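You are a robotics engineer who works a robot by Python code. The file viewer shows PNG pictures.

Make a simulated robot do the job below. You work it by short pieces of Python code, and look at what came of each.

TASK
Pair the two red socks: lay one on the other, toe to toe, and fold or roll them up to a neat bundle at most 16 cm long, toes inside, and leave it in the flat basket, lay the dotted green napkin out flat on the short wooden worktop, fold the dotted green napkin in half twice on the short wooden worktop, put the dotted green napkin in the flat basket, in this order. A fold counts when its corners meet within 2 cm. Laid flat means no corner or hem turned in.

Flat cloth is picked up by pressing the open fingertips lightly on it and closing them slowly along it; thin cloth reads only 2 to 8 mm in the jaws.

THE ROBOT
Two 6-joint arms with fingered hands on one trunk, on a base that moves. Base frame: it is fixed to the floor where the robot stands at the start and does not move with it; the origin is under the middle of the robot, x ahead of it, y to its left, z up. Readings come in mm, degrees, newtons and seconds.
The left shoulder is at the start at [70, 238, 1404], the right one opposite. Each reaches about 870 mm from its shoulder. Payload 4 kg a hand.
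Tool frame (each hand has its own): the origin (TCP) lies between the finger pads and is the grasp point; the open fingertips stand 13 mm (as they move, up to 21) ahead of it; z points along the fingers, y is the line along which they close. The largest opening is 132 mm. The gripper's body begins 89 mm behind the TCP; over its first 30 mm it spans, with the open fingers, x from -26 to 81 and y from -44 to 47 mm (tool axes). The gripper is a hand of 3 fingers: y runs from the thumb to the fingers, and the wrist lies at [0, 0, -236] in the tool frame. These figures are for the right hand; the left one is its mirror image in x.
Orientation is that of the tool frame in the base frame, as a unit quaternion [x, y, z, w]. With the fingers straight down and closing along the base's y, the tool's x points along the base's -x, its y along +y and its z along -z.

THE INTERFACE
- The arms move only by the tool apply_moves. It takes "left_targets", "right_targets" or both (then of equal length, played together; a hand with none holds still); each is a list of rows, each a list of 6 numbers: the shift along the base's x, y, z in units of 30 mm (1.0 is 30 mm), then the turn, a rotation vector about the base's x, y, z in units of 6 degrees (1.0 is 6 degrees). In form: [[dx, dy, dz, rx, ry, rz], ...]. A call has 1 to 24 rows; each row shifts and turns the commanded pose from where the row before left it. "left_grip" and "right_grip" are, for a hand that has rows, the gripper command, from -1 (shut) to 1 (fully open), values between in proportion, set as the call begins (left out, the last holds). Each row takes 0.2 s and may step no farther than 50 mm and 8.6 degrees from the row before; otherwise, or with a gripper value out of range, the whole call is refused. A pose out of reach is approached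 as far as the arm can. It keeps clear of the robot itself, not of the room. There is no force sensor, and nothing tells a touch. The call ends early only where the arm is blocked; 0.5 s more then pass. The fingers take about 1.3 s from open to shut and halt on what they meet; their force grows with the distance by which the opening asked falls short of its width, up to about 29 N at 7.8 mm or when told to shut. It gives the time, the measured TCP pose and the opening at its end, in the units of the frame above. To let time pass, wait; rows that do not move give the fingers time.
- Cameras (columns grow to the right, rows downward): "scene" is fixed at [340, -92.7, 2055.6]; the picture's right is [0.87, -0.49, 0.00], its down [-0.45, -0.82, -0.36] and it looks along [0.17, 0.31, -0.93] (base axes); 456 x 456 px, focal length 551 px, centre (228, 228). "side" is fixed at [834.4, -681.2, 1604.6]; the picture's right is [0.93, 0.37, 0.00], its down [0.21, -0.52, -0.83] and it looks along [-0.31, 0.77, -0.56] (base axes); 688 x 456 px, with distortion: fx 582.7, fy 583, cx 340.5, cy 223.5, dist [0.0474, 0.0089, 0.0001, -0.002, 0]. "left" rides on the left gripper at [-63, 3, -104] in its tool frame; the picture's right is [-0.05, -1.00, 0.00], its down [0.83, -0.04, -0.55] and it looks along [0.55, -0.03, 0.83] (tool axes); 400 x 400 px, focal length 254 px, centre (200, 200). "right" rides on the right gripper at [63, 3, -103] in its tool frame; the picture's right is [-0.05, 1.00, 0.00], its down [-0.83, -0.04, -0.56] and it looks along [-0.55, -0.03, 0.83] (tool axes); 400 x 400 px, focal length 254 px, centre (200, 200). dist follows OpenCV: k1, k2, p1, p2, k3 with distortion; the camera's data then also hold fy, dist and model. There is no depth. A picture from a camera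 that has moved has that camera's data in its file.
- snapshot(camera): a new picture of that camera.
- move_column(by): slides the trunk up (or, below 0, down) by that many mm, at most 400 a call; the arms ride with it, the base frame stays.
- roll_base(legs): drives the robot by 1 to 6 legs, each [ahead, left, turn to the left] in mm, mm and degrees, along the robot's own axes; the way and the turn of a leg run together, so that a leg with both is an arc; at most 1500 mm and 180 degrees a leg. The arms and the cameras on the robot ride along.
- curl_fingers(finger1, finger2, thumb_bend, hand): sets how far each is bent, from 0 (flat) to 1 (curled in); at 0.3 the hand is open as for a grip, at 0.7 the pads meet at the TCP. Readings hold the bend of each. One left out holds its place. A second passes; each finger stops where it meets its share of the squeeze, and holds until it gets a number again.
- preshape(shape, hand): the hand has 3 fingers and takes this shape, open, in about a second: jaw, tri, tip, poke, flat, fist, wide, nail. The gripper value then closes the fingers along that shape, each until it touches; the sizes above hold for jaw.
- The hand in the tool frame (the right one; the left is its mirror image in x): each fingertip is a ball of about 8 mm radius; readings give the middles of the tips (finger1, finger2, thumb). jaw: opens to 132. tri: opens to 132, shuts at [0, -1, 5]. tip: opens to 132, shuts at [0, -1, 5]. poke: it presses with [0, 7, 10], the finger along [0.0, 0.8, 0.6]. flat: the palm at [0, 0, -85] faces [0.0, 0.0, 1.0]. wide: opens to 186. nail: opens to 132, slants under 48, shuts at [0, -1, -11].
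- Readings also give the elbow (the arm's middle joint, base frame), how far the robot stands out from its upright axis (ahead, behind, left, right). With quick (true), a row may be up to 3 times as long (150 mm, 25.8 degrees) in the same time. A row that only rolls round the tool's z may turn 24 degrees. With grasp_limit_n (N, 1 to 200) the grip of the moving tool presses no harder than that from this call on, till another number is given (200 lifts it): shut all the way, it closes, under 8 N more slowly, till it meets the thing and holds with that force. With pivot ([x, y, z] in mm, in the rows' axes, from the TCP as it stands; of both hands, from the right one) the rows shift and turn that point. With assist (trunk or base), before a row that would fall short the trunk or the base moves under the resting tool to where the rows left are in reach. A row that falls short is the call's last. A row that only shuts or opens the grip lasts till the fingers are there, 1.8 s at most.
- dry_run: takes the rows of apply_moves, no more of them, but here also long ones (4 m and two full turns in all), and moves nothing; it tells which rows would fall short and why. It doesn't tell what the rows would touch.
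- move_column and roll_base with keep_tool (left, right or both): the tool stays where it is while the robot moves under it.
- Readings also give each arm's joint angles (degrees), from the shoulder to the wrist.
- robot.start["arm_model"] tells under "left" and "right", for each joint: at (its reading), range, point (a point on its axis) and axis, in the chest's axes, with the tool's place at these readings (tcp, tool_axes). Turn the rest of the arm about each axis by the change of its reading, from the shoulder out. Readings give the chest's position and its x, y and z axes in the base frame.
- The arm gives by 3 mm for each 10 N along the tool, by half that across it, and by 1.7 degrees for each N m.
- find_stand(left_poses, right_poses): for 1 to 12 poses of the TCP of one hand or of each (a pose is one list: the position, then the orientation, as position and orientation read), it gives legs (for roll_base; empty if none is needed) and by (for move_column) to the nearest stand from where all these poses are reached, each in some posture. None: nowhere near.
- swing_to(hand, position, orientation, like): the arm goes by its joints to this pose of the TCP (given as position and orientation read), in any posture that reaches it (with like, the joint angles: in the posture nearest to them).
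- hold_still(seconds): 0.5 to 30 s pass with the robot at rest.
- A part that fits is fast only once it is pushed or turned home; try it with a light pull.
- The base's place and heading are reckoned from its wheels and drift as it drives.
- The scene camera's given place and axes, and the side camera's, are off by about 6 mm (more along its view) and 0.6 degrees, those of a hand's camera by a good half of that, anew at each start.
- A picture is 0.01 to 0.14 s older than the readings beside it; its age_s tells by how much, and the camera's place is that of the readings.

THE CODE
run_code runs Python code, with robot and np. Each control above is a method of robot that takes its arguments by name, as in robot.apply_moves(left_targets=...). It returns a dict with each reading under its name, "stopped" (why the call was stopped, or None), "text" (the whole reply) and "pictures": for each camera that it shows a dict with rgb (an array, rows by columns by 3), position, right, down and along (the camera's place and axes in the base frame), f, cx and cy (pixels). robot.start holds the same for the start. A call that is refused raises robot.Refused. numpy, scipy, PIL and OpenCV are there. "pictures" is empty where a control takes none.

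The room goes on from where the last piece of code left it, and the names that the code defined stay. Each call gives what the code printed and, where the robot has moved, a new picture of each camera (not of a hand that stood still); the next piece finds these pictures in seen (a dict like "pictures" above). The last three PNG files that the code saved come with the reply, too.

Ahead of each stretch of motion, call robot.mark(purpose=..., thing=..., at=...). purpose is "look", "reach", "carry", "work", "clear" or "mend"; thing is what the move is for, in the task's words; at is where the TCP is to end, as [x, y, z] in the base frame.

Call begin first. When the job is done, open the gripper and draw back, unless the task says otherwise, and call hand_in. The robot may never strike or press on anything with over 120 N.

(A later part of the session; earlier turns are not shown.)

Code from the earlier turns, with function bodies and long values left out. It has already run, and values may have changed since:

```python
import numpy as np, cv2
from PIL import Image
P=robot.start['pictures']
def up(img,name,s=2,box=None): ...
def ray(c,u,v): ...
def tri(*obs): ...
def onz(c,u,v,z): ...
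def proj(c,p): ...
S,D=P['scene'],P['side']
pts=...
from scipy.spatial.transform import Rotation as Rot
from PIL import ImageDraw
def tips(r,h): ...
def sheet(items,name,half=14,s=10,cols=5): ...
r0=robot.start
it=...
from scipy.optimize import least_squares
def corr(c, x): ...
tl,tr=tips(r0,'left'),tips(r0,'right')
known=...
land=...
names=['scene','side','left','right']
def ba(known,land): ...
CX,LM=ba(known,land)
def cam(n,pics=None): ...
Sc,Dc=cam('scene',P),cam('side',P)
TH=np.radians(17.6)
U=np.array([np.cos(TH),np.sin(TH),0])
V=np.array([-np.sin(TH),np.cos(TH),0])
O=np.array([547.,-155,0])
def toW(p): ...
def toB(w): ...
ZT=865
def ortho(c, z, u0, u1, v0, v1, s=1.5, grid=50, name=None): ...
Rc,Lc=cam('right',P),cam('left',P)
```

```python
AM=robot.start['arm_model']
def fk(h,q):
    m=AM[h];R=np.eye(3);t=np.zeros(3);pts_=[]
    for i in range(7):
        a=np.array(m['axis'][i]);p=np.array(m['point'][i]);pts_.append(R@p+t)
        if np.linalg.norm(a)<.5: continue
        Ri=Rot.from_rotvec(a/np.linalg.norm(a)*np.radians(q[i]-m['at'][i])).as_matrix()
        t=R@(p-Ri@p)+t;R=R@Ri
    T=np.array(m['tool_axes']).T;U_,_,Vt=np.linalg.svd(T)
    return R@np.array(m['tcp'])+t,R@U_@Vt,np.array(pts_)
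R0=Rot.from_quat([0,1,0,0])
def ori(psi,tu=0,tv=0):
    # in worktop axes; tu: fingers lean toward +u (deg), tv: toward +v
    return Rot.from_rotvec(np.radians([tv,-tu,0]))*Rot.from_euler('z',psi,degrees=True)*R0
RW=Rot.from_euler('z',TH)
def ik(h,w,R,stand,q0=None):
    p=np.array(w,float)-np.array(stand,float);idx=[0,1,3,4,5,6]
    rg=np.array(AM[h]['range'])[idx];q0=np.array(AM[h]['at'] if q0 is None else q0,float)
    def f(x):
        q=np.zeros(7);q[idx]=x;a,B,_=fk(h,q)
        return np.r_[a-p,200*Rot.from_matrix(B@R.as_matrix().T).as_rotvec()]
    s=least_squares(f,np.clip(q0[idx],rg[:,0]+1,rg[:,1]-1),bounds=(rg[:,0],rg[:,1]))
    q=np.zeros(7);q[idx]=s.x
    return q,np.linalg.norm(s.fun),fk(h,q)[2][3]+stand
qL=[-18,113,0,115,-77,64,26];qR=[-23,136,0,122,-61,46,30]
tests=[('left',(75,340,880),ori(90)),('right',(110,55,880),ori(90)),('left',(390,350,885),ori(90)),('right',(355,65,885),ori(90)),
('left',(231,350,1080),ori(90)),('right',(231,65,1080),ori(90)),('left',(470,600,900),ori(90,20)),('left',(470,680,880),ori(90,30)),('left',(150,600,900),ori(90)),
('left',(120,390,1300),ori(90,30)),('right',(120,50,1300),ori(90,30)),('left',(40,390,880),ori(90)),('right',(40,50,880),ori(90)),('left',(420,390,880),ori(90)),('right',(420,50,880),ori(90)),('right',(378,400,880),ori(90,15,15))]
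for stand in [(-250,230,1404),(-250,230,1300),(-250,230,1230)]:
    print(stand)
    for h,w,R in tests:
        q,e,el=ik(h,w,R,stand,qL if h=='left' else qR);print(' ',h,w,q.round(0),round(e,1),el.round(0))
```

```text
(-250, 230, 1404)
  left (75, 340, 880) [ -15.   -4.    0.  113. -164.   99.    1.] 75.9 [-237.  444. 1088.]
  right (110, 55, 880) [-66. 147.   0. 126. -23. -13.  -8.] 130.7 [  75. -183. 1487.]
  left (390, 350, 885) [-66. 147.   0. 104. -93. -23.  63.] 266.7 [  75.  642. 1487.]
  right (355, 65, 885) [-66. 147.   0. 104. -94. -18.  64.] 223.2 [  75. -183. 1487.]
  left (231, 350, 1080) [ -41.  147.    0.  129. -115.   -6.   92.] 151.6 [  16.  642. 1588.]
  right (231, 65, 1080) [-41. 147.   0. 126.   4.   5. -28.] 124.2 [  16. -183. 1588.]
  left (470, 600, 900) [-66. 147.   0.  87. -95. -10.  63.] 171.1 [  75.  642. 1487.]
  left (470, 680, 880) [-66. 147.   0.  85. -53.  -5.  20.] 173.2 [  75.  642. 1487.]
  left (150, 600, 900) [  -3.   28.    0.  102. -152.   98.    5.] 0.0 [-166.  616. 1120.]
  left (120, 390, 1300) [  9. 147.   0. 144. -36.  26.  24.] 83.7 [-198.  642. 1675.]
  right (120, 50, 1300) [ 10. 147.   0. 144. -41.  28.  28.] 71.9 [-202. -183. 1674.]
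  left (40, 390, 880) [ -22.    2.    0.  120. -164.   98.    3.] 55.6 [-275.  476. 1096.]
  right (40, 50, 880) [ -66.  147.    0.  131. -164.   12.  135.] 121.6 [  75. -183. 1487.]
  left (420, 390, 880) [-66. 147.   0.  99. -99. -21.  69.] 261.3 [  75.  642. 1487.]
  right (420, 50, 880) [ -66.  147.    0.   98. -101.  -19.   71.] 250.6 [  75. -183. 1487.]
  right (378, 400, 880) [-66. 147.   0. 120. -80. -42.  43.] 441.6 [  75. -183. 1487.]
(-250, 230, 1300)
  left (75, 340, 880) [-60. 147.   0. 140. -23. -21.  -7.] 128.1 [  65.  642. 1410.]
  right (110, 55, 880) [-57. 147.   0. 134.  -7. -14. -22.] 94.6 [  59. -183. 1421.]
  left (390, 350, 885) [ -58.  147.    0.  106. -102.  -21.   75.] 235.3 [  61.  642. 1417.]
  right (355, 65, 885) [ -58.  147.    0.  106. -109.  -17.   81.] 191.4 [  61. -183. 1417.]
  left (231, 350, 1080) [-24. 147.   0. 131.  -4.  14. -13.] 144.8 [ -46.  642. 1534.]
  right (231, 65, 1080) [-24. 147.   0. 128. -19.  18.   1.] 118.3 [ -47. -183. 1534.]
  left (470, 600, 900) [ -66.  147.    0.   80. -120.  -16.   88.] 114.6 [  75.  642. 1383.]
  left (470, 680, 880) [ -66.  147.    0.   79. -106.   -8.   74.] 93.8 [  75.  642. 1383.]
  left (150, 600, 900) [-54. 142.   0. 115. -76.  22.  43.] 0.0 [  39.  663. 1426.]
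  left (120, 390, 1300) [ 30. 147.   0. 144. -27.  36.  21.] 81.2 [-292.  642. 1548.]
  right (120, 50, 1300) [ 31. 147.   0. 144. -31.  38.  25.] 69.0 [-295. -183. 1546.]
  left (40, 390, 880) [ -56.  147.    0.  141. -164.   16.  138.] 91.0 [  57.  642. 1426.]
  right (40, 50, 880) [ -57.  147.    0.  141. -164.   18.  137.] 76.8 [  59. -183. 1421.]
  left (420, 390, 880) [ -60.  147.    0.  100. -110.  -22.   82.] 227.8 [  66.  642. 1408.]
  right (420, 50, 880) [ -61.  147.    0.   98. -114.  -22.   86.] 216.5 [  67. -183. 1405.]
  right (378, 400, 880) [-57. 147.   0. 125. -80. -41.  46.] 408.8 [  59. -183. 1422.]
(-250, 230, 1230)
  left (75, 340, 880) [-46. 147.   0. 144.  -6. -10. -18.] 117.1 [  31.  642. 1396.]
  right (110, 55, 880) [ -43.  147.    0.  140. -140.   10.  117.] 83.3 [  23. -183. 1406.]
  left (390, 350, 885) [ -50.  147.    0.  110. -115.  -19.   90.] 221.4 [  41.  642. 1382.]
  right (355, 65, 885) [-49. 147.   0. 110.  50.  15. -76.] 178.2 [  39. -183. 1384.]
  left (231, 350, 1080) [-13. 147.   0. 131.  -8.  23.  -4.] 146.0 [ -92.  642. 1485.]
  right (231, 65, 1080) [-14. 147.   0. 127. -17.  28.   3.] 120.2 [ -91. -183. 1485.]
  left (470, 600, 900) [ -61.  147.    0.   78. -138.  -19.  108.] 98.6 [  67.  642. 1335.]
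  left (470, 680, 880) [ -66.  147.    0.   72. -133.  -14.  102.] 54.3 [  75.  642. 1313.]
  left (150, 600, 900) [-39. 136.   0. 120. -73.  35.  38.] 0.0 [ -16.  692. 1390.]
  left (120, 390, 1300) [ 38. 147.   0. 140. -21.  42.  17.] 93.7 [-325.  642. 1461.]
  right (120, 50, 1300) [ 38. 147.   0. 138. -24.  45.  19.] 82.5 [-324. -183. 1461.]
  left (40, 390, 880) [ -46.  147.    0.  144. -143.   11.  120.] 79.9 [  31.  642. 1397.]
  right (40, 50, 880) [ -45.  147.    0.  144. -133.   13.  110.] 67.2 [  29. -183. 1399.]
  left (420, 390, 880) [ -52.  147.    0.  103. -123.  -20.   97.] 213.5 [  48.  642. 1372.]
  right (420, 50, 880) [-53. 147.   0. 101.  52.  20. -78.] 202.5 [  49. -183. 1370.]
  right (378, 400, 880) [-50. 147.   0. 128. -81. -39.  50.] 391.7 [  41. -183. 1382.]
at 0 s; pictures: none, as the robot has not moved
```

```python
qD=[20,0,0,80,0,-90,0]
def show(tests,stand,q0=qD):
    print(stand)
    for h,w,R in tests:
        q,e,el=ik(h,w,R,stand,q0);print(' ',h,w,q.round(0),round(e,1),el.round(0))
p=-90
tests=[('left',(75,340,880),ori(p)),('right',(110,55,880),ori(p)),('left',(390,350,885),ori(p)),('right',(355,65,885),ori(p)),
('left',(231,350,1080),ori(p)),('right',(231,65,1080),ori(p)),('left',(470,600,900),ori(p,20)),('left',(470,680,880),ori(p,30)),('left',(150,600,900),ori(p)),
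('left',(120,390,1300),ori(p,50)),('right',(120,50,1300),ori(p,50)),('left',(40,390,880),ori(p)),('right',(40,50,880),ori(p)),('left',(420,390,880),ori(p)),('right',(420,50,880),ori(p)),('right',(378,400,880),ori(p,15,45)),('left',(300,200,880),ori(p,0,-30)),('right',(300,230,880),ori(p,0,30))]
for stand in [(-250,215,1404),(-250,215,1320),(-330,215,1320)]: show(tests,stand)
for h in ['left','right']:
    a,B,pp=fk(h,[0,0,0,0,0,0,0]);print(h,a,B.round(2),pp)
```

```text
(-250, 215, 1404)
  left (75, 340, 880) [-15. -23.   0. 112. -19. -97.  -8.] 15.8 [-232.  327. 1112.]
  right (110, 55, 880) [-10. -18.   0. 109. -18. -98.  -6.] 0.0 [-206.   78. 1100.]
  left (390, 350, 885) [ 58.  -9.   0.  11.  -5. -68.  10.] 5.7 [ 102.  401. 1263.]
  right (355, 65, 885) [ 41.  -9.   0.  43.  -7. -84.   7.] 0.0 [  47.   26. 1185.]
  left (231, 350, 1080) [  17.  -23.    0.  109.  -25. -115.   -8.] 44.8 [ -69.  327. 1131.]
  right (231, 65, 1080) [  16.  -23.    0.  111.  -27. -115.  -10.] 43.6 [ -71.  102. 1130.]
  left (470, 600, 900) [ 58.  13.   0.  11.  13. -48. -17.] 12.4 [  97.  524. 1263.]
  left (470, 680, 880) [ 52.  20.   0.  11.  29. -35. -32.] 20.7 [  75.  560. 1245.]
  left (150, 600, 900) [ -3.  30.   0. 101.  31. -96.   5.] 0.0 [-167.  615. 1127.]
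  left (120, 390, 1300) [  21.  -23.    0.  144.  -20. -115.  -19.] 130.2 [ -47.  327. 1141.]
  right (120, 50, 1300) [  21.  -23.    0.  144.  -17. -115.  -18.] 131.9 [ -49.  102. 1140.]
  left (40, 390, 880) [-23. -19.   0. 120. -18. -95. -10.] 0.0 [-274.  346. 1114.]
  right (40, 50, 880) [-23. -23.   0. 120. -21. -94. -11.] 0.0 [-273.  100. 1121.]
  left (420, 390, 880) [ 58.  -5.   0.  11.  -3. -65.   6.] 22.3 [ 104.  423. 1262.]
  right (420, 50, 880) [ 58.  -6.   0.  11.  -3. -65.   7.] 23.2 [ 104.   12. 1263.]
  right (378, 400, 880) [ 47. -23.   0.  10.  39. -35. -13.] 30.5 [  55.  102. 1228.]
  left (300, 200, 880) [ 29. -15.   0.  54.  17. -80.   4.] 0.0 [  -6.  371. 1148.]
  right (300, 230, 880) [ 29. -15.   0.  54.  17. -80.   4.] 0.0 [  -6.   58. 1148.]
(-250, 215, 1320)
  left (75, 340, 880) [ -11.  -23.    0.  124.  -18. -114.  -11.] 32.0 [-209.  327. 1025.]
  right (110, 55, 880) [  -7.  -23.    0.  121.  -24. -112.  -12.] 4.0 [-186.  102. 1024.]
  left (390, 350, 885) [ 49. -10.   0.  42.  -7. -92.   8.] 0.0 [  77.  395. 1139.]
  right (355, 65, 885) [  39.  -10.    0.   60.   -8. -100.    5.] 0.0 [  41.   33. 1096.]
  left (231, 350, 1080) [  19.  -23.    0.  118.  -23. -115.  -10.] 92.9 [ -59.  327. 1051.]
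  right (231, 65, 1080) [  19.  -23.    0.  119.  -26. -115.  -12.] 90.6 [ -60.  102. 1051.]
  left (470, 600, 900) [ 52.  14.   0.  36.  13. -70. -12.] 0.0 [  81.  532. 1155.]
  left (470, 680, 880) [ 49.  22.   0.  33.  26. -56. -23.] 0.0 [  60.  573. 1147.]
  left (150, 600, 900) [  -1.   39.    0.  111.   41. -106.   14.] 0.0 [-156.  655. 1072.]
  left (120, 390, 1300) [  34.  -23.    0.  144.  -22. -115.  -20.] 151.1 [   6.  327. 1092.]
  right (120, 50, 1300) [  33.  -23.    0.  144.  -19. -115.  -18.] 153.1 [   3.  102. 1090.]
  left (40, 390, 880) [ -20.  -23.    0.  133.  -21. -111.  -16.] 8.2 [-253.  327. 1032.]
  right (40, 50, 880) [ -19.  -23.    0.  132.  -20. -112.  -15.] 14.8 [-251.  102. 1032.]
  left (420, 390, 880) [ 66.  -6.   0.  11.  -2. -77.   6.] 0.4 [ 121.  421. 1218.]
  right (420, 50, 880) [ 66.  -7.   0.  11.  -3. -77.   7.] 1.3 [ 120.   14. 1218.]
  right (378, 400, 880) [ 60. -23.   0.   2.  43. -42. -11.] 7.8 [  87.  102. 1198.]
  left (300, 200, 880) [ 28. -17.   0.  71.  15. -95.   9.] 0.0 [ -14.  358. 1063.]
  right (300, 230, 880) [ 28. -17.   0.  70.  15. -95.   9.] 0.0 [ -14.   72. 1064.]
(-330, 215, 1320)
  left (75, 340, 880) [   2.  -23.    0.  110.  -22. -112.   -7.] 13.1 [-220.  327. 1027.]
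  right (110, 55, 880) [   8.  -17.    0.  106.  -18. -113.   -5.] 0.0 [-192.   72. 1021.]
  left (390, 350, 885) [ 67.  -9.   0.  11.  -3. -71.   9.] 34.4 [  40.  405. 1223.]
  right (355, 65, 885) [ 66.  -8.   0.  11.  -3. -75.   8.] 10.9 [  40.   20. 1221.]
  left (231, 350, 1080) [  35.  -23.    0.   95.  -29. -115.   -5.] 64.6 [ -68.  327. 1097.]
  right (231, 65, 1080) [  34.  -23.    0.   97.  -31. -115.   -7.] 66.2 [ -72.  102. 1094.]
  left (470, 600, 900) [ 66.  12.   0.  11.  10. -50. -14.] 43.7 [  35.  519. 1219.]
  left (470, 680, 880) [ 61.  18.   0.  11.  21. -38. -25.] 46.8 [  19.  553. 1202.]
  left (150, 600, 900) [  16.   27.    0.   95.   28. -110.    2.] 0.0 [-156.  598. 1054.]
  left (120, 390, 1300) [  34.  -23.    0.  144.  -20. -115.  -19.] 79.9 [ -71.  327. 1094.]
  right (120, 50, 1300) [  34.  -23.    0.  144.  -18. -115.  -18.] 82.8 [ -73.  102. 1093.]
  left (40, 390, 880) [  -5.  -19.    0.  120.  -21. -113.  -10.] 0.0 [-258.  347. 1016.]
  right (40, 50, 880) [  -5.  -22.    0.  119.  -24. -112.  -12.] 0.0 [-259.   99. 1023.]
  left (420, 390, 880) [ 66.  -5.   0.  11.  -2. -67.   5.] 51.8 [  42.  424. 1221.]
  right (420, 50, 880) [ 66.  -6.   0.  11.  -2. -67.   6.] 52.6 [  42.    9. 1221.]
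  right (378, 400, 880) [ 57. -23.   0.  11.  35. -38.  -3.] 48.5 [   1.  102. 1185.]
  left (300, 200, 880) [ 49. -13.   0.  35.  21. -81.   7.] 0.0 [  -6.  380. 1141.]
  right (300, 230, 880) [ 50. -13.   0.  35.  21. -80.   7.] 0.0 [  -5.   49. 1141.]
left [  69.1  237.5 -871.8] [[-0.  1.  0.]
 [ 1.  0.  0.]
 [ 0.  0. -1.]] [[  67.1  167.4    0.6]
 [  67.1  237.2    0.6]
 [  67.3  237.3  -95.7]
 [  97.7  237.3 -319.9]
 [  68.   237.4 -421. ]
 [  68.5  237.4 -635.5]
 [  68.7  237.5 -690.5]]
right [  68.9 -237.8 -871.8] [[ 0.  1.  0.]
 [ 1. -0.  0.]
 [ 0.  0. -1.]] [[  67.1 -168.3    0.5]
 [  67.1 -238.1    0.5]
 [  67.4 -238.1  -95.7]
 [  97.7 -238.  -319.9]
 [  68.  -238.  -420.9]
 [  68.5 -238.  -635.4]
 [  68.6 -237.9 -690.4]]
at 0 s; pictures: none, as the robot has not moved
```

```python
p=-90
tests=[('left',(85,338,1000),ori(p,10)),('right',(118,58,1000),ori(p,10)),('left',(85,338,880),ori(p)),('right',(118,58,880),ori(p)),
('left',(150,343,1020),ori(p,10)),('right',(170,63,1000),ori(p,10)),
('left',(231,345,1060),ori(p,12)),('right',(231,65,1030),ori(p,12)),('left',(385,349,895),ori(p,15)),('right',(352,69,895),ori(p,15))]
for stand in [(-250,200,1404),(-250,200,1440),(-260,200,1440),(-240,200,1470)]: show(tests,stand)
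stand=np.array((-250,200,1440.))
for h,w in [('left',(85,338,1000)),('right',(118,58,1000))]:
    q1,e,_=ik(h,w,ori(p,10),stand,qD);q0=np.array(AM[h]['at']);print(h,q1)
    for t in np.linspace(0,1,9):
        a,B,pp=fk(h,q0+(q1-q0)*t);print('  ',a+[0,0,1404],pp[3]+[0,0,1404],pp[5]+[0,0,1404],B[:,2].round(2))
```

```text
(-250, 200, 1404)
  left (85, 338, 1000) [ -14.  -23.    0.  134.  -15. -111.  -14.] 34.9 [-227.  312. 1111.]
  right (118, 58, 1000) [  -8.  -23.    0.  129.  -18. -111.  -13.] 26.6 [-196.   87. 1108.]
  left (85, 338, 880) [-14. -23.   0. 112. -21. -96.  -8.] 6.1 [-227.  312. 1111.]
  right (118, 58, 880) [ -9. -22.   0. 107. -22. -97.  -6.] 0.0 [-198.   81. 1106.]
  left (150, 343, 1020) [  -1.  -23.    0.  125.  -20. -114.  -12.] 21.2 [-157.  312. 1109.]
  right (170, 63, 1000) [   1.  -23.    0.  119.  -20. -110.  -10.] 18.0 [-150.   87. 1110.]
  left (231, 345, 1060) [  14.  -23.    0.  115.  -24. -115.  -10.] 5.4 [ -82.  312. 1125.]
  right (231, 65, 1030) [  11.  -23.    0.  111.  -23. -110.   -8.] 8.6 [ -95.   87. 1121.]
  left (385, 349, 895) [ 32. -10.   0.  58. -10. -75.   5.] 0.0 [  10.  382. 1153.]
  right (352, 69, 895) [ 25. -13.   0.  68. -13. -78.   5.] 0.0 [ -24.   35. 1134.]
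(-250, 200, 1440)
  left (85, 338, 1000) [ -18.  -23.    0.  130.  -15. -102.  -14.] 29.7 [-244.  312. 1150.]
  right (118, 58, 1000) [ -12.  -23.    0.  125.  -18. -103.  -12.] 21.4 [-213.   87. 1146.]
  left (85, 338, 880) [-15. -22.   0. 106. -21. -90.  -6.] 0.0 [-230.  317. 1146.]
  right (118, 58, 880) [ -9. -19.   0. 101. -19. -91.  -3.] 0.0 [-198.   67. 1137.]
  left (150, 343, 1020) [  -5.  -23.    0.  122.  -20. -107.  -11.] 16.5 [-176.  312. 1144.]
  right (170, 63, 1000) [  -3.  -23.    0.  115.  -20. -102.   -9.] 12.7 [-166.   87. 1144.]
  left (231, 345, 1060) [  10.  -23.    0.  112.  -24. -109.   -9.] 1.7 [-101.  312. 1155.]
  right (231, 65, 1030) [   8.  -23.    0.  108.  -23. -103.   -7.] 4.1 [-112.   87. 1153.]
  left (385, 349, 895) [ 33.  -9.   0.  49.  -9. -68.   7.] 0.0 [  17.  386. 1193.]
  right (352, 69, 895) [ 26. -12.   0.  60. -13. -72.   6.] 0.0 [ -20.   30. 1171.]
(-260, 200, 1440)
  left (85, 338, 1000) [ -16.  -23.    0.  128.  -15. -103.  -13.] 27.9 [-244.  312. 1148.]
  right (118, 58, 1000) [ -10.  -23.    0.  123.  -18. -103.  -12.] 19.3 [-214.   87. 1145.]
  left (85, 338, 880) [-13. -21.   0. 104. -21. -90.  -5.] 0.0 [-230.  321. 1143.]
  right (118, 58, 880) [ -7. -19.   0.  99. -18. -92.  -3.] 0.0 [-198.   64. 1135.]
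  left (150, 343, 1020) [  -3.  -23.    0.  120.  -20. -106.  -11.] 14.2 [-178.  312. 1144.]
  right (170, 63, 1000) [  -1.  -23.    0.  114.  -21. -102.   -9.] 10.2 [-168.   87. 1145.]
  left (231, 345, 1060) [  12.  -23.    0.  110.  -24. -108.   -8.] 0.0 [-104.  314. 1157.]
  right (231, 65, 1030) [   9.  -23.    0.  107.  -23. -103.   -7.] 1.2 [-115.   87. 1154.]
  left (385, 349, 895) [ 36.  -9.   0.  44.  -9. -66.   7.] 0.0 [  20.  388. 1204.]
  right (352, 69, 895) [ 28. -12.   0.  57. -12. -70.   7.] 0.0 [ -19.   28. 1178.]
(-240, 200, 1470)
  left (85, 338, 1000) [-22. -23.   0. 127. -14. -96. -13.] 26.3 [-254.  312. 1185.]
  right (118, 58, 1000) [-16. -23.   0. 122. -17. -96. -12.] 18.3 [-223.   87. 1178.]
  left (85, 338, 880) [-16. -20.   0. 101. -19. -85.  -4.] 0.0 [-227.  327. 1173.]
  right (118, 58, 880) [-10. -18.   0.  96. -18. -86.  -2.] 0.0 [-195.   60. 1165.]
  left (150, 343, 1020) [  -9.  -23.    0.  120.  -19. -101.  -11.] 14.1 [-188.  312. 1174.]
  right (170, 63, 1000) [ -6. -23.   0. 113. -20. -97.  -9.] 9.9 [-175.   87. 1174.]
  left (231, 345, 1060) [   6.  -23.    0.  111.  -23. -104.   -8.] 0.7 [-113.  312. 1180.]
  right (231, 65, 1030) [  4. -23.   0. 107. -23. -98.  -7.] 2.4 [-122.   87. 1178.]
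  left (385, 349, 895) [ 33.  -9.   0.  44. -10. -62.   7.] 0.0 [  25.  388. 1221.]
  right (352, 69, 895) [ 25. -12.   0.  56. -13. -67.   7.] 0.0 [ -14.   28. 1198.]
left [ -17.7  -23.     0.   129.7  -14.7 -102.5  -13.5]
   [ 406.3  435.  1147. ] [ 134.1  532.3 1514.6] [ 405.6  434.9 1383.3] [ 0.  0. -1.]
   [ 454.2  328.5 1130.1] [ 105.8  556.  1427.3] [ 383.   441.3 1325.2] [ 0.3 -0.5 -0.8]
   [ 508.8  274.3 1170.3] [  76.8  551.9 1337.3] [ 361.4  429.4 1270.6] [ 0.6 -0.7 -0.4]
   [ 550.3  290.6 1213.3] [  49.5  520.3 1252.2] [ 342.1  401.8 1224.3] [ 0.9 -0.5 -0.1]
   [ 561.5  350.  1210.4] [  26.4  463.9 1179.7] [ 326.5  362.6 1189.9] [ 1.  -0.1  0.1]
   [ 535.7  397.6 1147.3] [   9.4  387.8 1125.9] [ 315.   316.2 1169.4] [ 0.9  0.3 -0.1]
   [ 479.8  384.3 1050.8] [  -0.1  298.5 1095.7] [ 307.9  267.7 1163.6] [ 0.7  0.5 -0.5]
   [409.3 294.9 972.7] [  -1.1  203.8 1091.7] [ 305.   221.6 1171.7] [ 0.4  0.3 -0.8]
   [340.3 156.  959.3] [   6.3  112.1 1114.2] [ 305.6  181.8 1191.6] [ 0.1 -0.1 -1. ]
right [ -11.7  -23.     0.   124.7  -17.6 -102.8  -12.2]
   [ 406.  -361.7 1162.1] [ 185.7 -460.9 1604.3] [ 405.3 -361.9 1398.5] [ 0.  0. -1.]
   [ 461.4 -289.3 1164. ] [ 147.3 -526.  1524.2] [ 385.9 -396.7 1360.6] [ 0.3  0.5 -0.8]
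   [ 521.9 -269.7 1208.2] [ 107.3 -556.7 1426.6] [ 365.7 -412.1 1314. ] [ 0.7  0.6 -0.5]
   [ 563.5 -312.  1245.5] [  71.  -549.5 1323.2] [ 347.7 -406.7 1265.2] [ 0.9  0.4 -0.1]
   [ 570.3 -384.9 1233.7] [  42.7 -505.3 1226.6] [ 334.2 -381.4 1221.2] [ 1.  -0.   0.1]
   [ 541.5 -434.4 1161.8] [  25.1 -429.2 1148.9] [ 326.5 -339.7 1188.1] [ 0.9 -0.4 -0.1]
   [ 489.  -414.3 1058.1] [  19.2 -330.3 1099.8] [ 324.9 -286.7 1170.8] [ 0.7 -0.5 -0.5]
   [ 428.6 -311.7  974.8] [  24.  -220.5 1086. ] [ 328.7 -229.  1172.5] [ 0.4 -0.3 -0.8]
   [ 372.3 -154.9  960.6] [  37.2 -112.8 1109.5] [ 336.6 -173.4 1193.5] [ 0.1  0.1 -1. ]
at 0 s; pictures: none, as the robot has not moved
```

```python
p=-90
tests=[('left',(85,342,970),ori(p,0,-10)),('right',(118,55,970),ori(p,0,10)),('left',(85,342,880),ori(p)),('right',(118,55,880),ori(p)),
('left',(150,346,1020),ori(p,10,-10)),('right',(170,60,1000),ori(p,10,10)),
('left',(231,349,1060),ori(p,14,-8)),('right',(231,62,1030),ori(p,14,8)),('left',(385,353,895),ori(p,12)),('right',(352,66,895),ori(p,12))]
show(tests,(-270,200,1404))
last=robot.start
CMD={}
def Wpose(r,h): return toW(r[h+'_position']),RW.inv()*Rot.from_quat(r[h+'_orientation'])
def sync(r,hs=('left','right')):
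    for h in hs: CMD[h]=Wpose(r,h)
def angles(R):
    z=R.apply([0,0,1]);ax=np.cross([0,0,-1],z);n=np.linalg.norm(ax)
    rv=ax/max(n,1e-9)*np.arctan2(n,-z[2]);Rz=Rot.from_rotvec(rv).inv()*R*R0.inv()
    return np.array([np.degrees(Rz.as_rotvec()[2]),-np.degrees(rv[1]),np.degrees(rv[0])])
def rep(r,hs=('left','right')):
    global last;last=r
    print('t',r['clock'],'stopped',r['stopped'],'chest',toW(r['chest position']))
    for h in hs:
        w,R=Wpose(r,h)
        print(' ',h,w,angles(R),'err',(w-CMD[h][0]) if h in CMD else '','w',r[h+'_grip_width'],'q',np.round(r[h+'_joint angles']).astype(int).tolist(),'bend',r[h+'_bend'])
        print('     tips',toW(tips(r,h)).round(1).tolist())
def gv(w): return float(np.clip(w/66-1,-1,1))
def mkrows(h,poses):
    p0,Ra=CMD[h];rows=[]
    for p1,Rb in poses:
        dp=RW.apply(np.array(p1,float)-p0)/30;dr=np.degrees(RW.apply((Rb*Ra.inv()).as_rotvec()))/6
        rows.append([float(x) for x in np.r_[dp,dr]]);p0,Ra=np.array(p1,float),Rb
    return rows
from scipy.interpolate import PchipInterpolator
def path(h,way,n,ease=True,ts=None):
    # way: list of (u,v,z,psi,tu,tv); smooth path from the commanded pose in n rows
    a=angles(CMD[h][1]);a[0]+=360*np.round((way[0][3]-a[0])/360)
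    A=np.array([np.r_[CMD[h][0],a]]+[list(w) for w in way],float)
    if ts is None:
        d=np.linalg.norm(np.diff(A[:,:3],axis=0),axis=1)+3*np.linalg.norm(np.diff(A[:,3:],axis=0),axis=1)+1e-3
        ts=np.r_[0,np.cumsum(d)]/d.sum()
    t=np.arange(1,n+1)/n
    if ease: t=.5*t+.5*(3*t*t-2*t**3)
    X=PchipInterpolator(ts,A,axis=0)(t)
    return [(x[:3],ori(*x[3:])) for x in X]
def play(L=None,R=None,gl=None,gr=None,dry=False,show_=True,**kw):
    n=max(len(L or []),len(R or []));r=None
    if L and len(L)<n: L=L+[L[-1]]*(n-len(L))
    if R and len(R)<n: R=R+[R[-1]]*(n-len(R))
    if dry:
        a={}
        if L: a['left_targets']=mkrows('left',L[:24])
        if R: a['right_targets']=mkrows('right',R[:24])
        r=robot.dry_run(**a);print(r['text']);return r
    for i in range(0,n,24):
        a=dict(kw)
        if L: a['left_targets']=mkrows('left',L[i:i+24])
        if R: a['right_targets']=mkrows('right',R[i:i+24])
        if L and gl is not None: a['left_grip']=gv(gl)
        if R and gr is not None: a['right_grip']=gv(gr)
        r=robot.apply_moves(**a)
        if L: CMD['left']=(np.array(L[i:i+24][-1][0],float),L[i:i+24][-1][1])
        if R: CMD['right']=(np.array(R[i:i+24][-1][0],float),R[i:i+24][-1][1])
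        if r['stopped']:
            print('STOPPED',r['text']);rep(r);sync(r,[h for h,x in(('left',L),('right',R)) if x]);return r
    if show_: rep(r,[h for h,x in(('left',L),('right',R)) if x])
    global last;last=r
    return r
def mark(purpose,thing,w): robot.mark(purpose=purpose,thing=thing,at=[float(x) for x in toB(np.array(w[:3],float))])
```

```text
(-270, 200, 1404)
  left (85, 342, 970) [  -8.  -19.    0.  123.  -10. -115.   -7.] 1.9 [-213.  334. 1100.]
  right (118, 55, 970) [  -2.  -15.    0.  118.   -6. -115.   -3.] 3.3 [-182.   47. 1095.]
  left (85, 342, 880) [-11. -23.   0. 109. -22. -96.  -7.] 0.0 [-231.  313. 1109.]
  right (118, 55, 880) [ -5. -20.   0. 103. -20. -98.  -5.] 0.0 [-198.   70. 1101.]
  left (150, 346, 1020) [   1.  -17.    0.  124.   -8. -115.   -5.] 0.0 [-166.  342. 1099.]
  right (170, 60, 1000) [   3.  -17.    0.  118.   -7. -110.   -4.] 0.0 [-158.   54. 1099.]
  left (231, 349, 1060) [  16.  -15.    0.  114.   -7. -115.   -2.] 0.0 [ -90.  357. 1114.]
  right (231, 62, 1030) [  13.  -17.    0.  111.   -9. -109.   -2.] 0.0 [-106.   53. 1111.]
  left (385, 353, 895) [ 41.  -9.   0.  44.  -8. -73.   6.] 0.0 [  26.  390. 1183.]
  right (352, 66, 895) [ 32. -12.   0.  57. -11. -78.   6.] 0.0 [ -10.   27. 1155.]
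at 0 s; pictures: none, as the robot has not moved
```

```python
for h,w,R in [('left',(85,342,970),ori(-90,6,-10)),('right',(118,55,970),ori(-90,6,10))]:
    q,e,_=ik(h,w,R,(-270,200,1404),qD)
    pos=[w[0]+270,w[1]-200,w[2]]
    robot.mark(purpose='reach',thing='red sock',at=pos)
    r=robot.swing_to(hand=h,position=pos,orientation=R.as_quat().tolist(),like=q.tolist())
    print(r['text'])
```

```text
Traceback (most recent call last):
  File "code11", line 6, in <module>
    r=robot.swing_to(hand=h,position=pos,orientation=R.as_quat().tolist(),like=q.tolist())
Refused: it found no way there; nothing moved
at 0 s; pictures: scene, side
```

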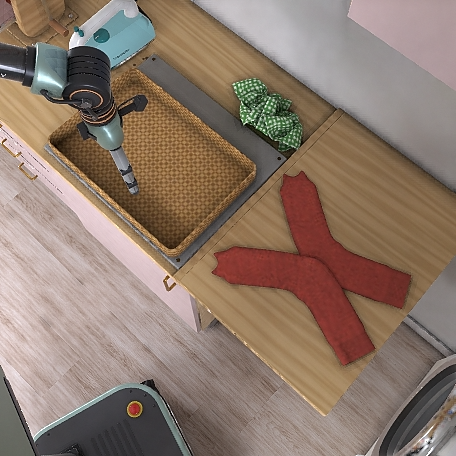

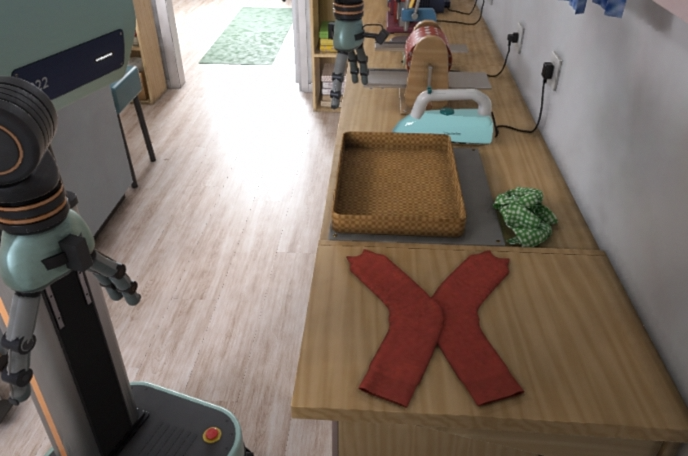

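```python
def dev(h,q0,q1):
    A=np.array([fk(h,q0+(q1-q0)*t)[0] for t in np.linspace(0,1,41)]);d=A[-1]-A[0];L=np.linalg.norm(d);d/=L
    s=np.clip((A-A[0])@d,0,L);return np.linalg.norm(A-A[0]-s[:,None]*d,axis=1).max().round(),(min(A[0,2],A[-1,2])-A[:,2].min()).round()
for h,w,R in [('left',(85,342,970),ori(-90,6,-10)),('right',(118,55,970),ori(-90,6,10)),('left',(130,360,1000),ori(-90,20,-10)),('right',(150,40,1000),ori(-90,20,10)),('left',(170,370,1030),ori(-90,30,-10)),('right',(170,30,1030),ori(-90,30,10))]:
    q,e,_=ik(h,w,R,(-270,200,1404),qD);print(h,w,q,e.round(1),dev(h,np.array(AM[h]['at']),q))
    pos=[w[0]+270,w[1]-200,w[2]]
    print(robot.find_stand(**{h+'_poses':[pos+R.as_quat().tolist()]})['text'])
for h,w,R in [('left',(85,342,880),ori(-90)),('right',(118,55,880),ori(-90)),('left',(385,353,895),ori(-90,12))]:
    pos=[w[0]+270,w[1]-200,w[2]]
    print(h,w,robot.find_stand(**{h+'_poses':[pos+R.as_quat().tolist()]})['text'])
```

```text
left (85, 342, 970) [ -12.1  -20.6    0.   127.1  -10.2 -108.8   -9.1] 0.0 (np.float64(217.0), np.float64(8.0))
legs: [[0.0, -75.0, 0.0]]
by: 0.0
right (118, 55, 970) [  -5.6  -16.7    0.   121.5   -6.8 -109.9   -5.1] 0.0 (np.float64(209.0), np.float64(9.0))
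legs: [[0.0, 75.0, 0.0]]
by: 0.0
left (130, 360, 1000) [-12.3 -16.1   0.  131.5  -3.9 -99.6  -7.4] 0.0 (np.float64(217.0), np.float64(2.0))
legs: [[0.0, -75.0, 0.0]]
by: 0.0
right (150, 40, 1000) [  -8.5  -14.7    0.   128.1   -3.2 -100.    -5.8] 0.0 (np.float64(197.0), np.float64(3.0))
legs: [[0.0, 75.0, 0.0]]
by: 0.0
left (170, 370, 1030) [-10.3 -12.6   0.  132.7  -0.1 -92.9  -5.6] 0.0 (np.float64(214.0), np.float64(0.0))
legs: [[0.0, -75.0, 0.0]]
by: 0.0
right (170, 30, 1030) [-10.3 -13.    0.  132.7  -0.4 -92.9  -5.8] 0.0 (np.float64(192.0), np.float64(1.0))
legs: [[0.0, 75.0, 0.0]]
by: 0.0
left (85, 342, 880) legs: [[0.0, -75.0, 0.0]]
by: 0.0
right (118, 55, 880) legs: [[0.0, 75.0, 0.0]]
by: 0.0
left (385, 353, 895) legs: [[75.0, -75.0, 0.0]]
by: -100.0
at 0 s; pictures: scene, side
```

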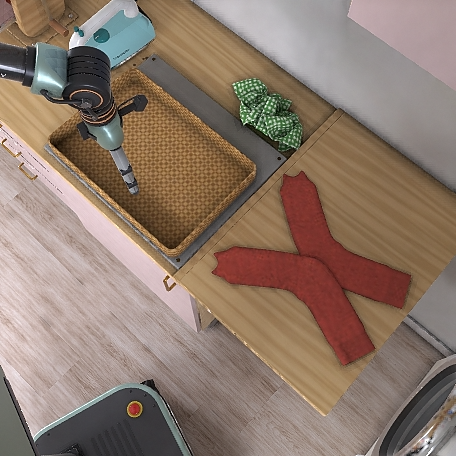

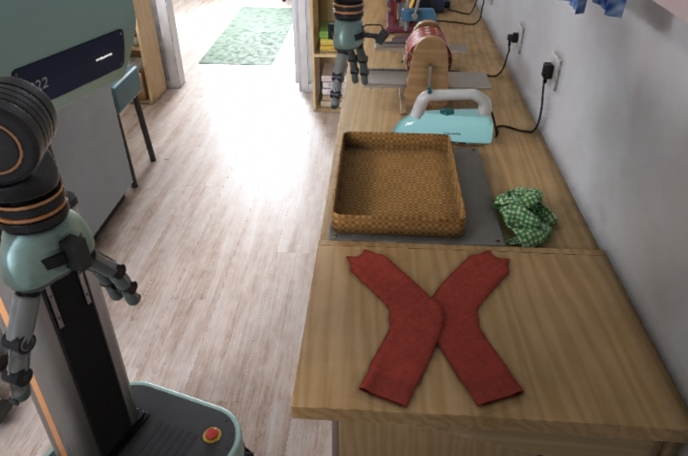

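```python
def probe(h,pos,R):
    r=last;dp=(np.array(pos)-r[h+'_position'])/30;dr=np.degrees((R*Rot.from_quat(r[h+'_orientation']).inv()).as_rotvec())/6
    return robot.dry_run(**{h+'_targets':[np.r_[dp,dr].tolist()]})
for pos in [(355,142,880),(355,170,880),(355,200,880),(355,238,880),(550,100,880),(550,150,880),(550,200,880)]:
    R=ori(-90);q,e,el=ik('left',pos,R,(0,0,1404),qD)
    t=probe('left',pos,R)
    print(pos,q.round(0),e.round(1),el.round(0),robot.find_stand(left_poses=[list(pos)+R.as_quat().tolist()])['text'].replace('\n',' '))
    print('    ',t['text'].replace('\n',' | '))
```

```text
(355, 142, 880) [-11. -23.   0. 109. -22. -96.  -7.] 0.0 [  39.  113. 1109.] legs: [[0.0, -75.0, 0.0]] by: 0.0
     left hand would fall short: row 1 (row 1: joint 2 at its end (1 is at the shoulder); short by 257.0 mm and 57.0 degrees; no clear posture reaches the last pose from here; it does with the base -71.0 mm ahead and -71.0 to the left; it does with the tool turned by [-15.0, 0.0, 0.0] degrees about the base axes; with assist the robot looks for a place from which the rows are in reach) | left fingertips at the last pose, as now bent (base frame): [[426.0, 130.0, 876.0], [426.0, 154.0, 876.0], [277.0, 142.0, 877.0]]
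(355, 170, 880) [-11. -16.   0. 110. -16. -99.  -6.] 0.0 [  39.  147. 1097.] legs: [[0.0, -75.0, 0.0]] by: 0.0
     left hand would fall short: row 1 (row 1: joint 2 at its end (1 is at the shoulder); short by 230.0 mm and 54.0 degrees; no clear posture reaches the last pose from here; it does with the base -71.0 mm ahead and -71.0 to the left; it does with the tool turned by [-11.0, -11.0, 0.0] degrees about the base axes; with assist the robot looks for a place from which the rows are in reach) | left fingertips at the last pose, as now bent (base frame): [[426.0, 158.0, 876.0], [426.0, 182.0, 876.0], [277.0, 170.0, 877.0]]
(355, 200, 880) [ -10.   -9.    0.  111.   -9. -101.   -3.] 0.0 [  40.  186. 1088.] legs: [] by: 0.0
     left hand would fall short: row 1 (row 1: joint 2 at its end (1 is at the shoulder); short by 201.0 mm and 50.0 degrees; another posture of the arm reaches the last pose; with assist the robot looks for a place from which the rows are in reach) | left fingertips at the last pose, as now bent (base frame): [[426.0, 188.0, 876.0], [426.0, 212.0, 876.0], [277.0, 200.0, 877.0]]
(355, 238, 880) [ -10.    0.    0.  112.    0. -101.    0.] 0.0 [  40.  238. 1084.] legs: [] by: 0.0
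     left hand would fall short: row 1 (row 1: joint 2 at its end (1 is at the shoulder); short by 163.0 mm and 44.0 degrees; another posture of the arm reaches the last pose; with assist the robot looks for a place from which the rows are in reach) | left fingertips at the last pose, as now bent (base frame): [[426.0, 226.0, 876.0], [426.0, 250.0, 876.0], [277.0, 238.0, 877.0]]
(550, 100, 880) [ 28. -16.   0.  61. -14. -90.   8.] 0.0 [ 238.  149. 1146.] legs: [[0.0, 0.0, -15.0]] by: -100.0
     left hand would fall short: row 1 (row 1: joint 2 at its end (1 is at the shoulder); short by 346.0 mm and 69.0 degrees; no clear posture reaches the last pose from here; it does with the base 0.0 mm ahead and -100.0 to the left; it does with the tool turned by [-15.0, 0.0, 0.0] degrees about the base axes; with assist the robot looks for a place from which the rows are in reach) | left fingertips at the last pose, as now bent (base frame): [[621.0, 88.0, 876.0], [621.0, 112.0, 876.0], [472.0, 100.0, 877.0]]
(550, 150, 880) [ 26. -10.   0.  65.  -9. -92.   4.] 0.0 [ 235.  179. 1136.] legs: [[75.0, -75.0, 0.0]] by: 0.0
     left hand would fall short: row 1 (row 1: joint 2 at its end (1 is at the shoulder); short by 307.0 mm and 66.0 degrees; another posture of the arm reaches the last pose; with assist the robot looks for a place from which the rows are in reach) | left fingertips at the last pose, as now bent (base frame): [[621.0, 138.0, 876.0], [621.0, 162.0, 876.0], [472.0, 150.0, 877.0]]
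(550, 200, 880) [ 26.  -5.   0.  67.  -4. -93.   2.] 0.0 [ 234.  212. 1130.] legs: [[75.0, 0.0, 0.0]] by: 0.0
     left hand would fall short: row 1 (row 1: joint 2 at its end (1 is at the shoulder); short by 271.0 mm and 64.0 degrees; another posture of the arm reaches the last pose; with assist the robot looks for a place from which the rows are in reach) | left fingertips at the last pose, as now bent (base frame): [[621.0, 188.0, 876.0], [621.0, 212.0, 876.0], [472.0, 200.0, 877.0]]
at 0 s; pictures: scene, side
```

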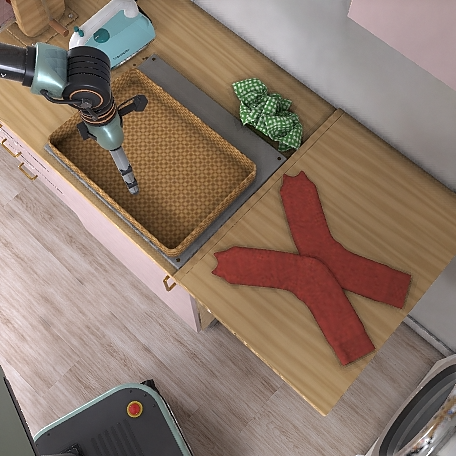

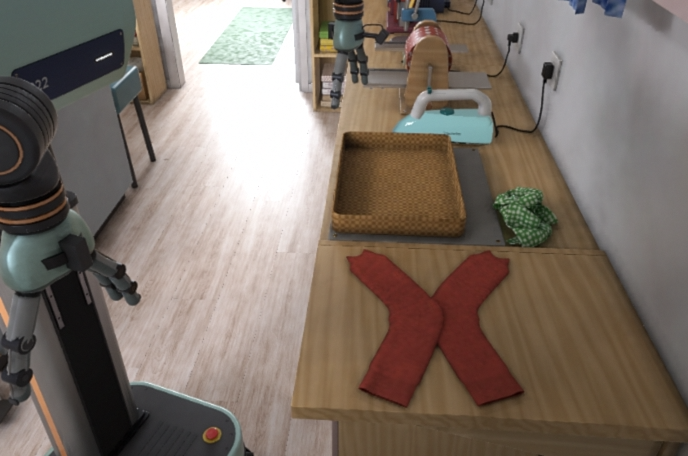

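```python
import time
t0=time.time()
for q0_,q3 in [(-15,110),(0,100),(20,70),(40,45),(55,30)]:
    out=[]
    for q1 in [-10,-12,-14,-17,-20]:
        q=[q0_,q1,0,q3,-10,-90,0];a,B,_=fk('left',q)
        t=probe('left',a+[3,0,1404],Rot.from_matrix(B))['text']
        ok='another posture of the arm reaches' in t
        out.append((q1,ok))
        if not ok: break
    print(q0_,out,round(time.time()-t0))
```

```text
-15 [(-10, False)] 0
0 [(-10, False)] 0
20 [(-10, False)] 1
40 [(-10, True), (-12, True), (-14, True), (-17, False)] 2
55 [(-10, True), (-12, True), (-14, True), (-17, True), (-20, False)] 3
at 0 s; pictures: scene, side
```

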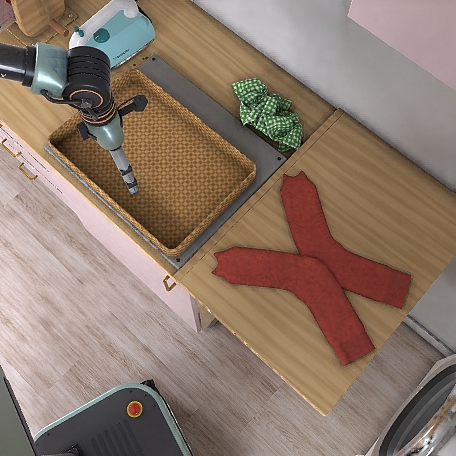

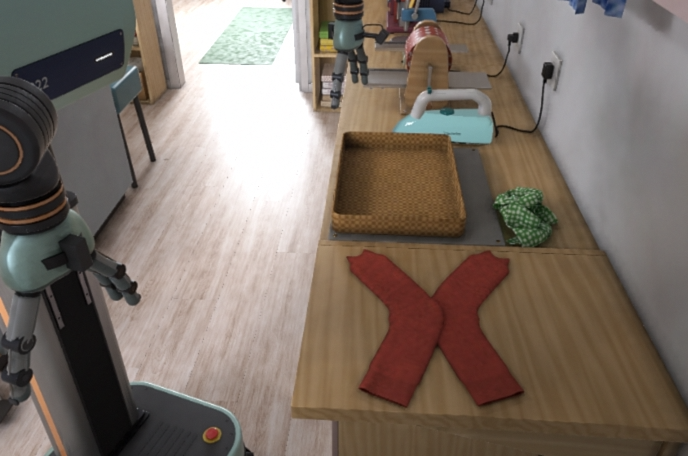

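```python
for h in ['left','right']:
  for q0_,q3 in [(0,100),(10,85),(20,70),(25,65),(30,60),(35,50),(45,45)]:
    lim=None
    for q1 in np.arange(-6,-20,-1):
        q=[q0_,q1,0,q3,-10,-90,0];a,B,_=fk(h,q)
        t=probe(h,a+[3,0,1404],Rot.from_matrix(B))['text']
        if 'another posture of the arm reaches' not in t: break
        lim=q1
    print(h,q0_,lim)
tests=[('left',(85,342,880),ori(-90)),('right',(118,55,880),ori(-90)),('left',(85,342,970),ori(-90,4,-6)),('right',(118,55,970),ori(-90,4,6))]
for st in [(-470,197,1404),(-490,197,1404)]: show(tests,st)
for h,w,R in tests[2:]:
    q,e,_=ik(h,w,R,(-480,197,1404),qD);print(h,dev(h,np.array(AM[h]['at']),q))
```

```text
left 0 -9
left 10 -9
left 20 -9
left 25 -11
left 30 -13
left 35 -14
left 45 -17
right 0 -10
right 10 -9
right 20 -10
right 25 -11
right 30 -13
right 35 -14
right 45 -17
(-470, 197, 1404)
  left (85, 342, 880) [ 28. -11.   0.  63. -10. -91.   5.] 0.0 [-229.  374. 1140.]
  right (118, 55, 880) [ 36. -10.   0.  49.  -8. -86.   7.] 0.0 [-192.   15. 1168.]
  left (85, 342, 970) [  25.  -10.    0.   83.   -3. -104.    3.] 0.0 [-240.  379. 1133.]
  right (118, 55, 970) [  32.   -9.    0.   73.   -2. -101.    4.] 0.0 [-210.   11. 1152.]
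(-490, 197, 1404)
  left (85, 342, 880) [ 32. -10.   0.  55.  -9. -88.   6.] 0.0 [-228.  378. 1155.]
  right (118, 55, 880) [ 43.  -9.   0.  38.  -7. -81.   7.] 0.0 [-186.   11. 1192.]
  left (85, 342, 970) [  29.   -9.    0.   77.   -2. -102.    4.] 0.0 [-242.  383. 1143.]
  right (118, 55, 970) [ 36.  -9.   0.  66.  -1. -98.   5.] 0.0 [-212.    7. 1166.]
left (np.float64(300.0), np.float64(10.0))
right (np.float64(384.0), np.float64(13.0))
at 0 s; pictures: scene, side
```

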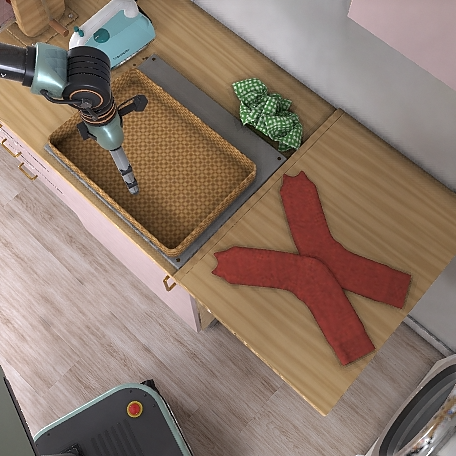

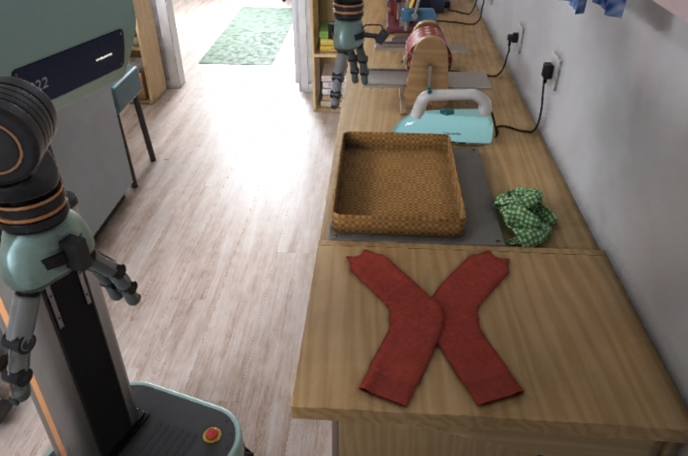

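```python
ST=(-480,197,1404)
for h,w,R in [('left',(85,350,1010),ori(-90,10,-6)),('right',(118,45,1010),ori(-90,10,6))]:
    q,e,_=ik(h,w,R,ST,qD)
    pos=[w[0]-ST[0],w[1]-ST[1],w[2]]
    robot.mark(purpose='reach',thing='red sock',at=pos)
    try:
        r=robot.swing_to(hand=h,position=pos,orientation=R.as_quat().tolist(),like=q.tolist())
        print(q);rep(r,[h])
    except robot.Refused as ex: print(h,ex)
```

```text
[  24.7  -10.     0.    90.9   -3.8 -105.7    2. ]
t 6.7 stopped None chest [-472.6  310.1 1405.1]
  left [ 111.8  289.6 1010.4] [-107.4    7.7   -8.8] err  w 131.9 q [24, -10, 0, 92, -4, -106, 2] bend [0.3, 0.3, 0.3]
     tips [[178.9, 255.6, 1019.8], [186.1, 279.6, 1017.1], [41.4, 310.3, 993.6]]
[  30.6   -8.9    0.    81.8   -2.5 -102.4    3.1]
t 13.8 stopped None chest [-470.5  312.6 1405.9]
  right [  49.9  -12.4 1010.8] [-107.5   11.2    2.7] err  w 132.0 q [30, -9, 0, 84, -3, -103, 3] bend [0.3, 0.3, 0.3]
     tips [[123.4, -23.3, 1019.7], [117.2, -46.1, 1017.2], [-19.6, 10.6, 994.4]]
at 14 s; pictures: scene, right, left, side
```

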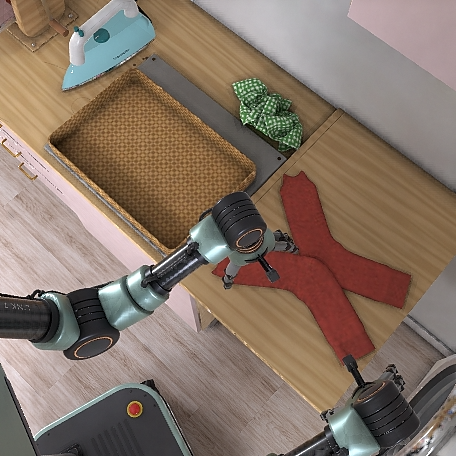

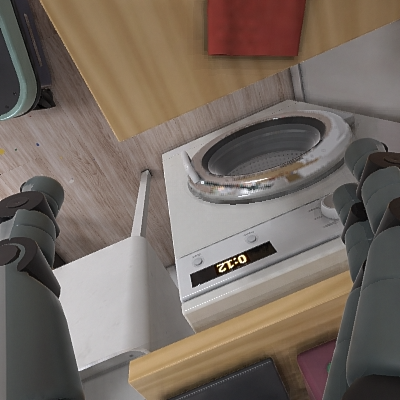

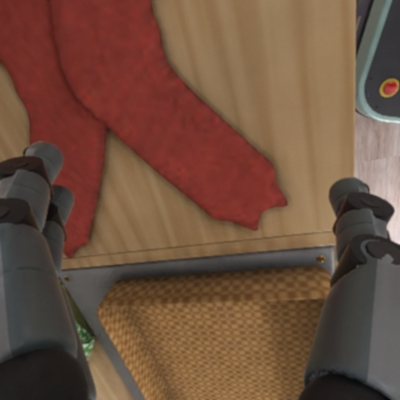

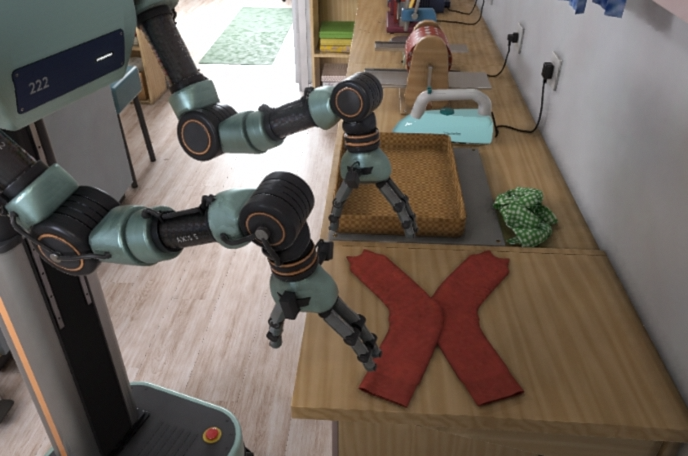

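```python
P1=dict(seen);r1=last
it=[]
for h in ['left','right']:
    for j,t in enumerate(tips(r1,h)):
        for cn in ['scene','side']:
            u,v=proj(cam(cn),t)[0]
            if 0<u<P1[cn]['rgb'].shape[1] and 0<v<456: it.append((f'{cn} {h}{j}',P1[cn],u,v))
        u,v=proj(cam(h),t)[0]
for h,ks in [('left',['At1','At2','s2','Bt1','es']),('right',['Ac1','Ac2','nr'])]:
    for k in ks:
        u,v=proj(cam(h),LM[k])[0];it.append((f'{h} {k}',P1[h],u,v))
sheet(it,'a.png',half=14,s=10,cols=5)
```

```text
at 14 s; pictures: a.png
```

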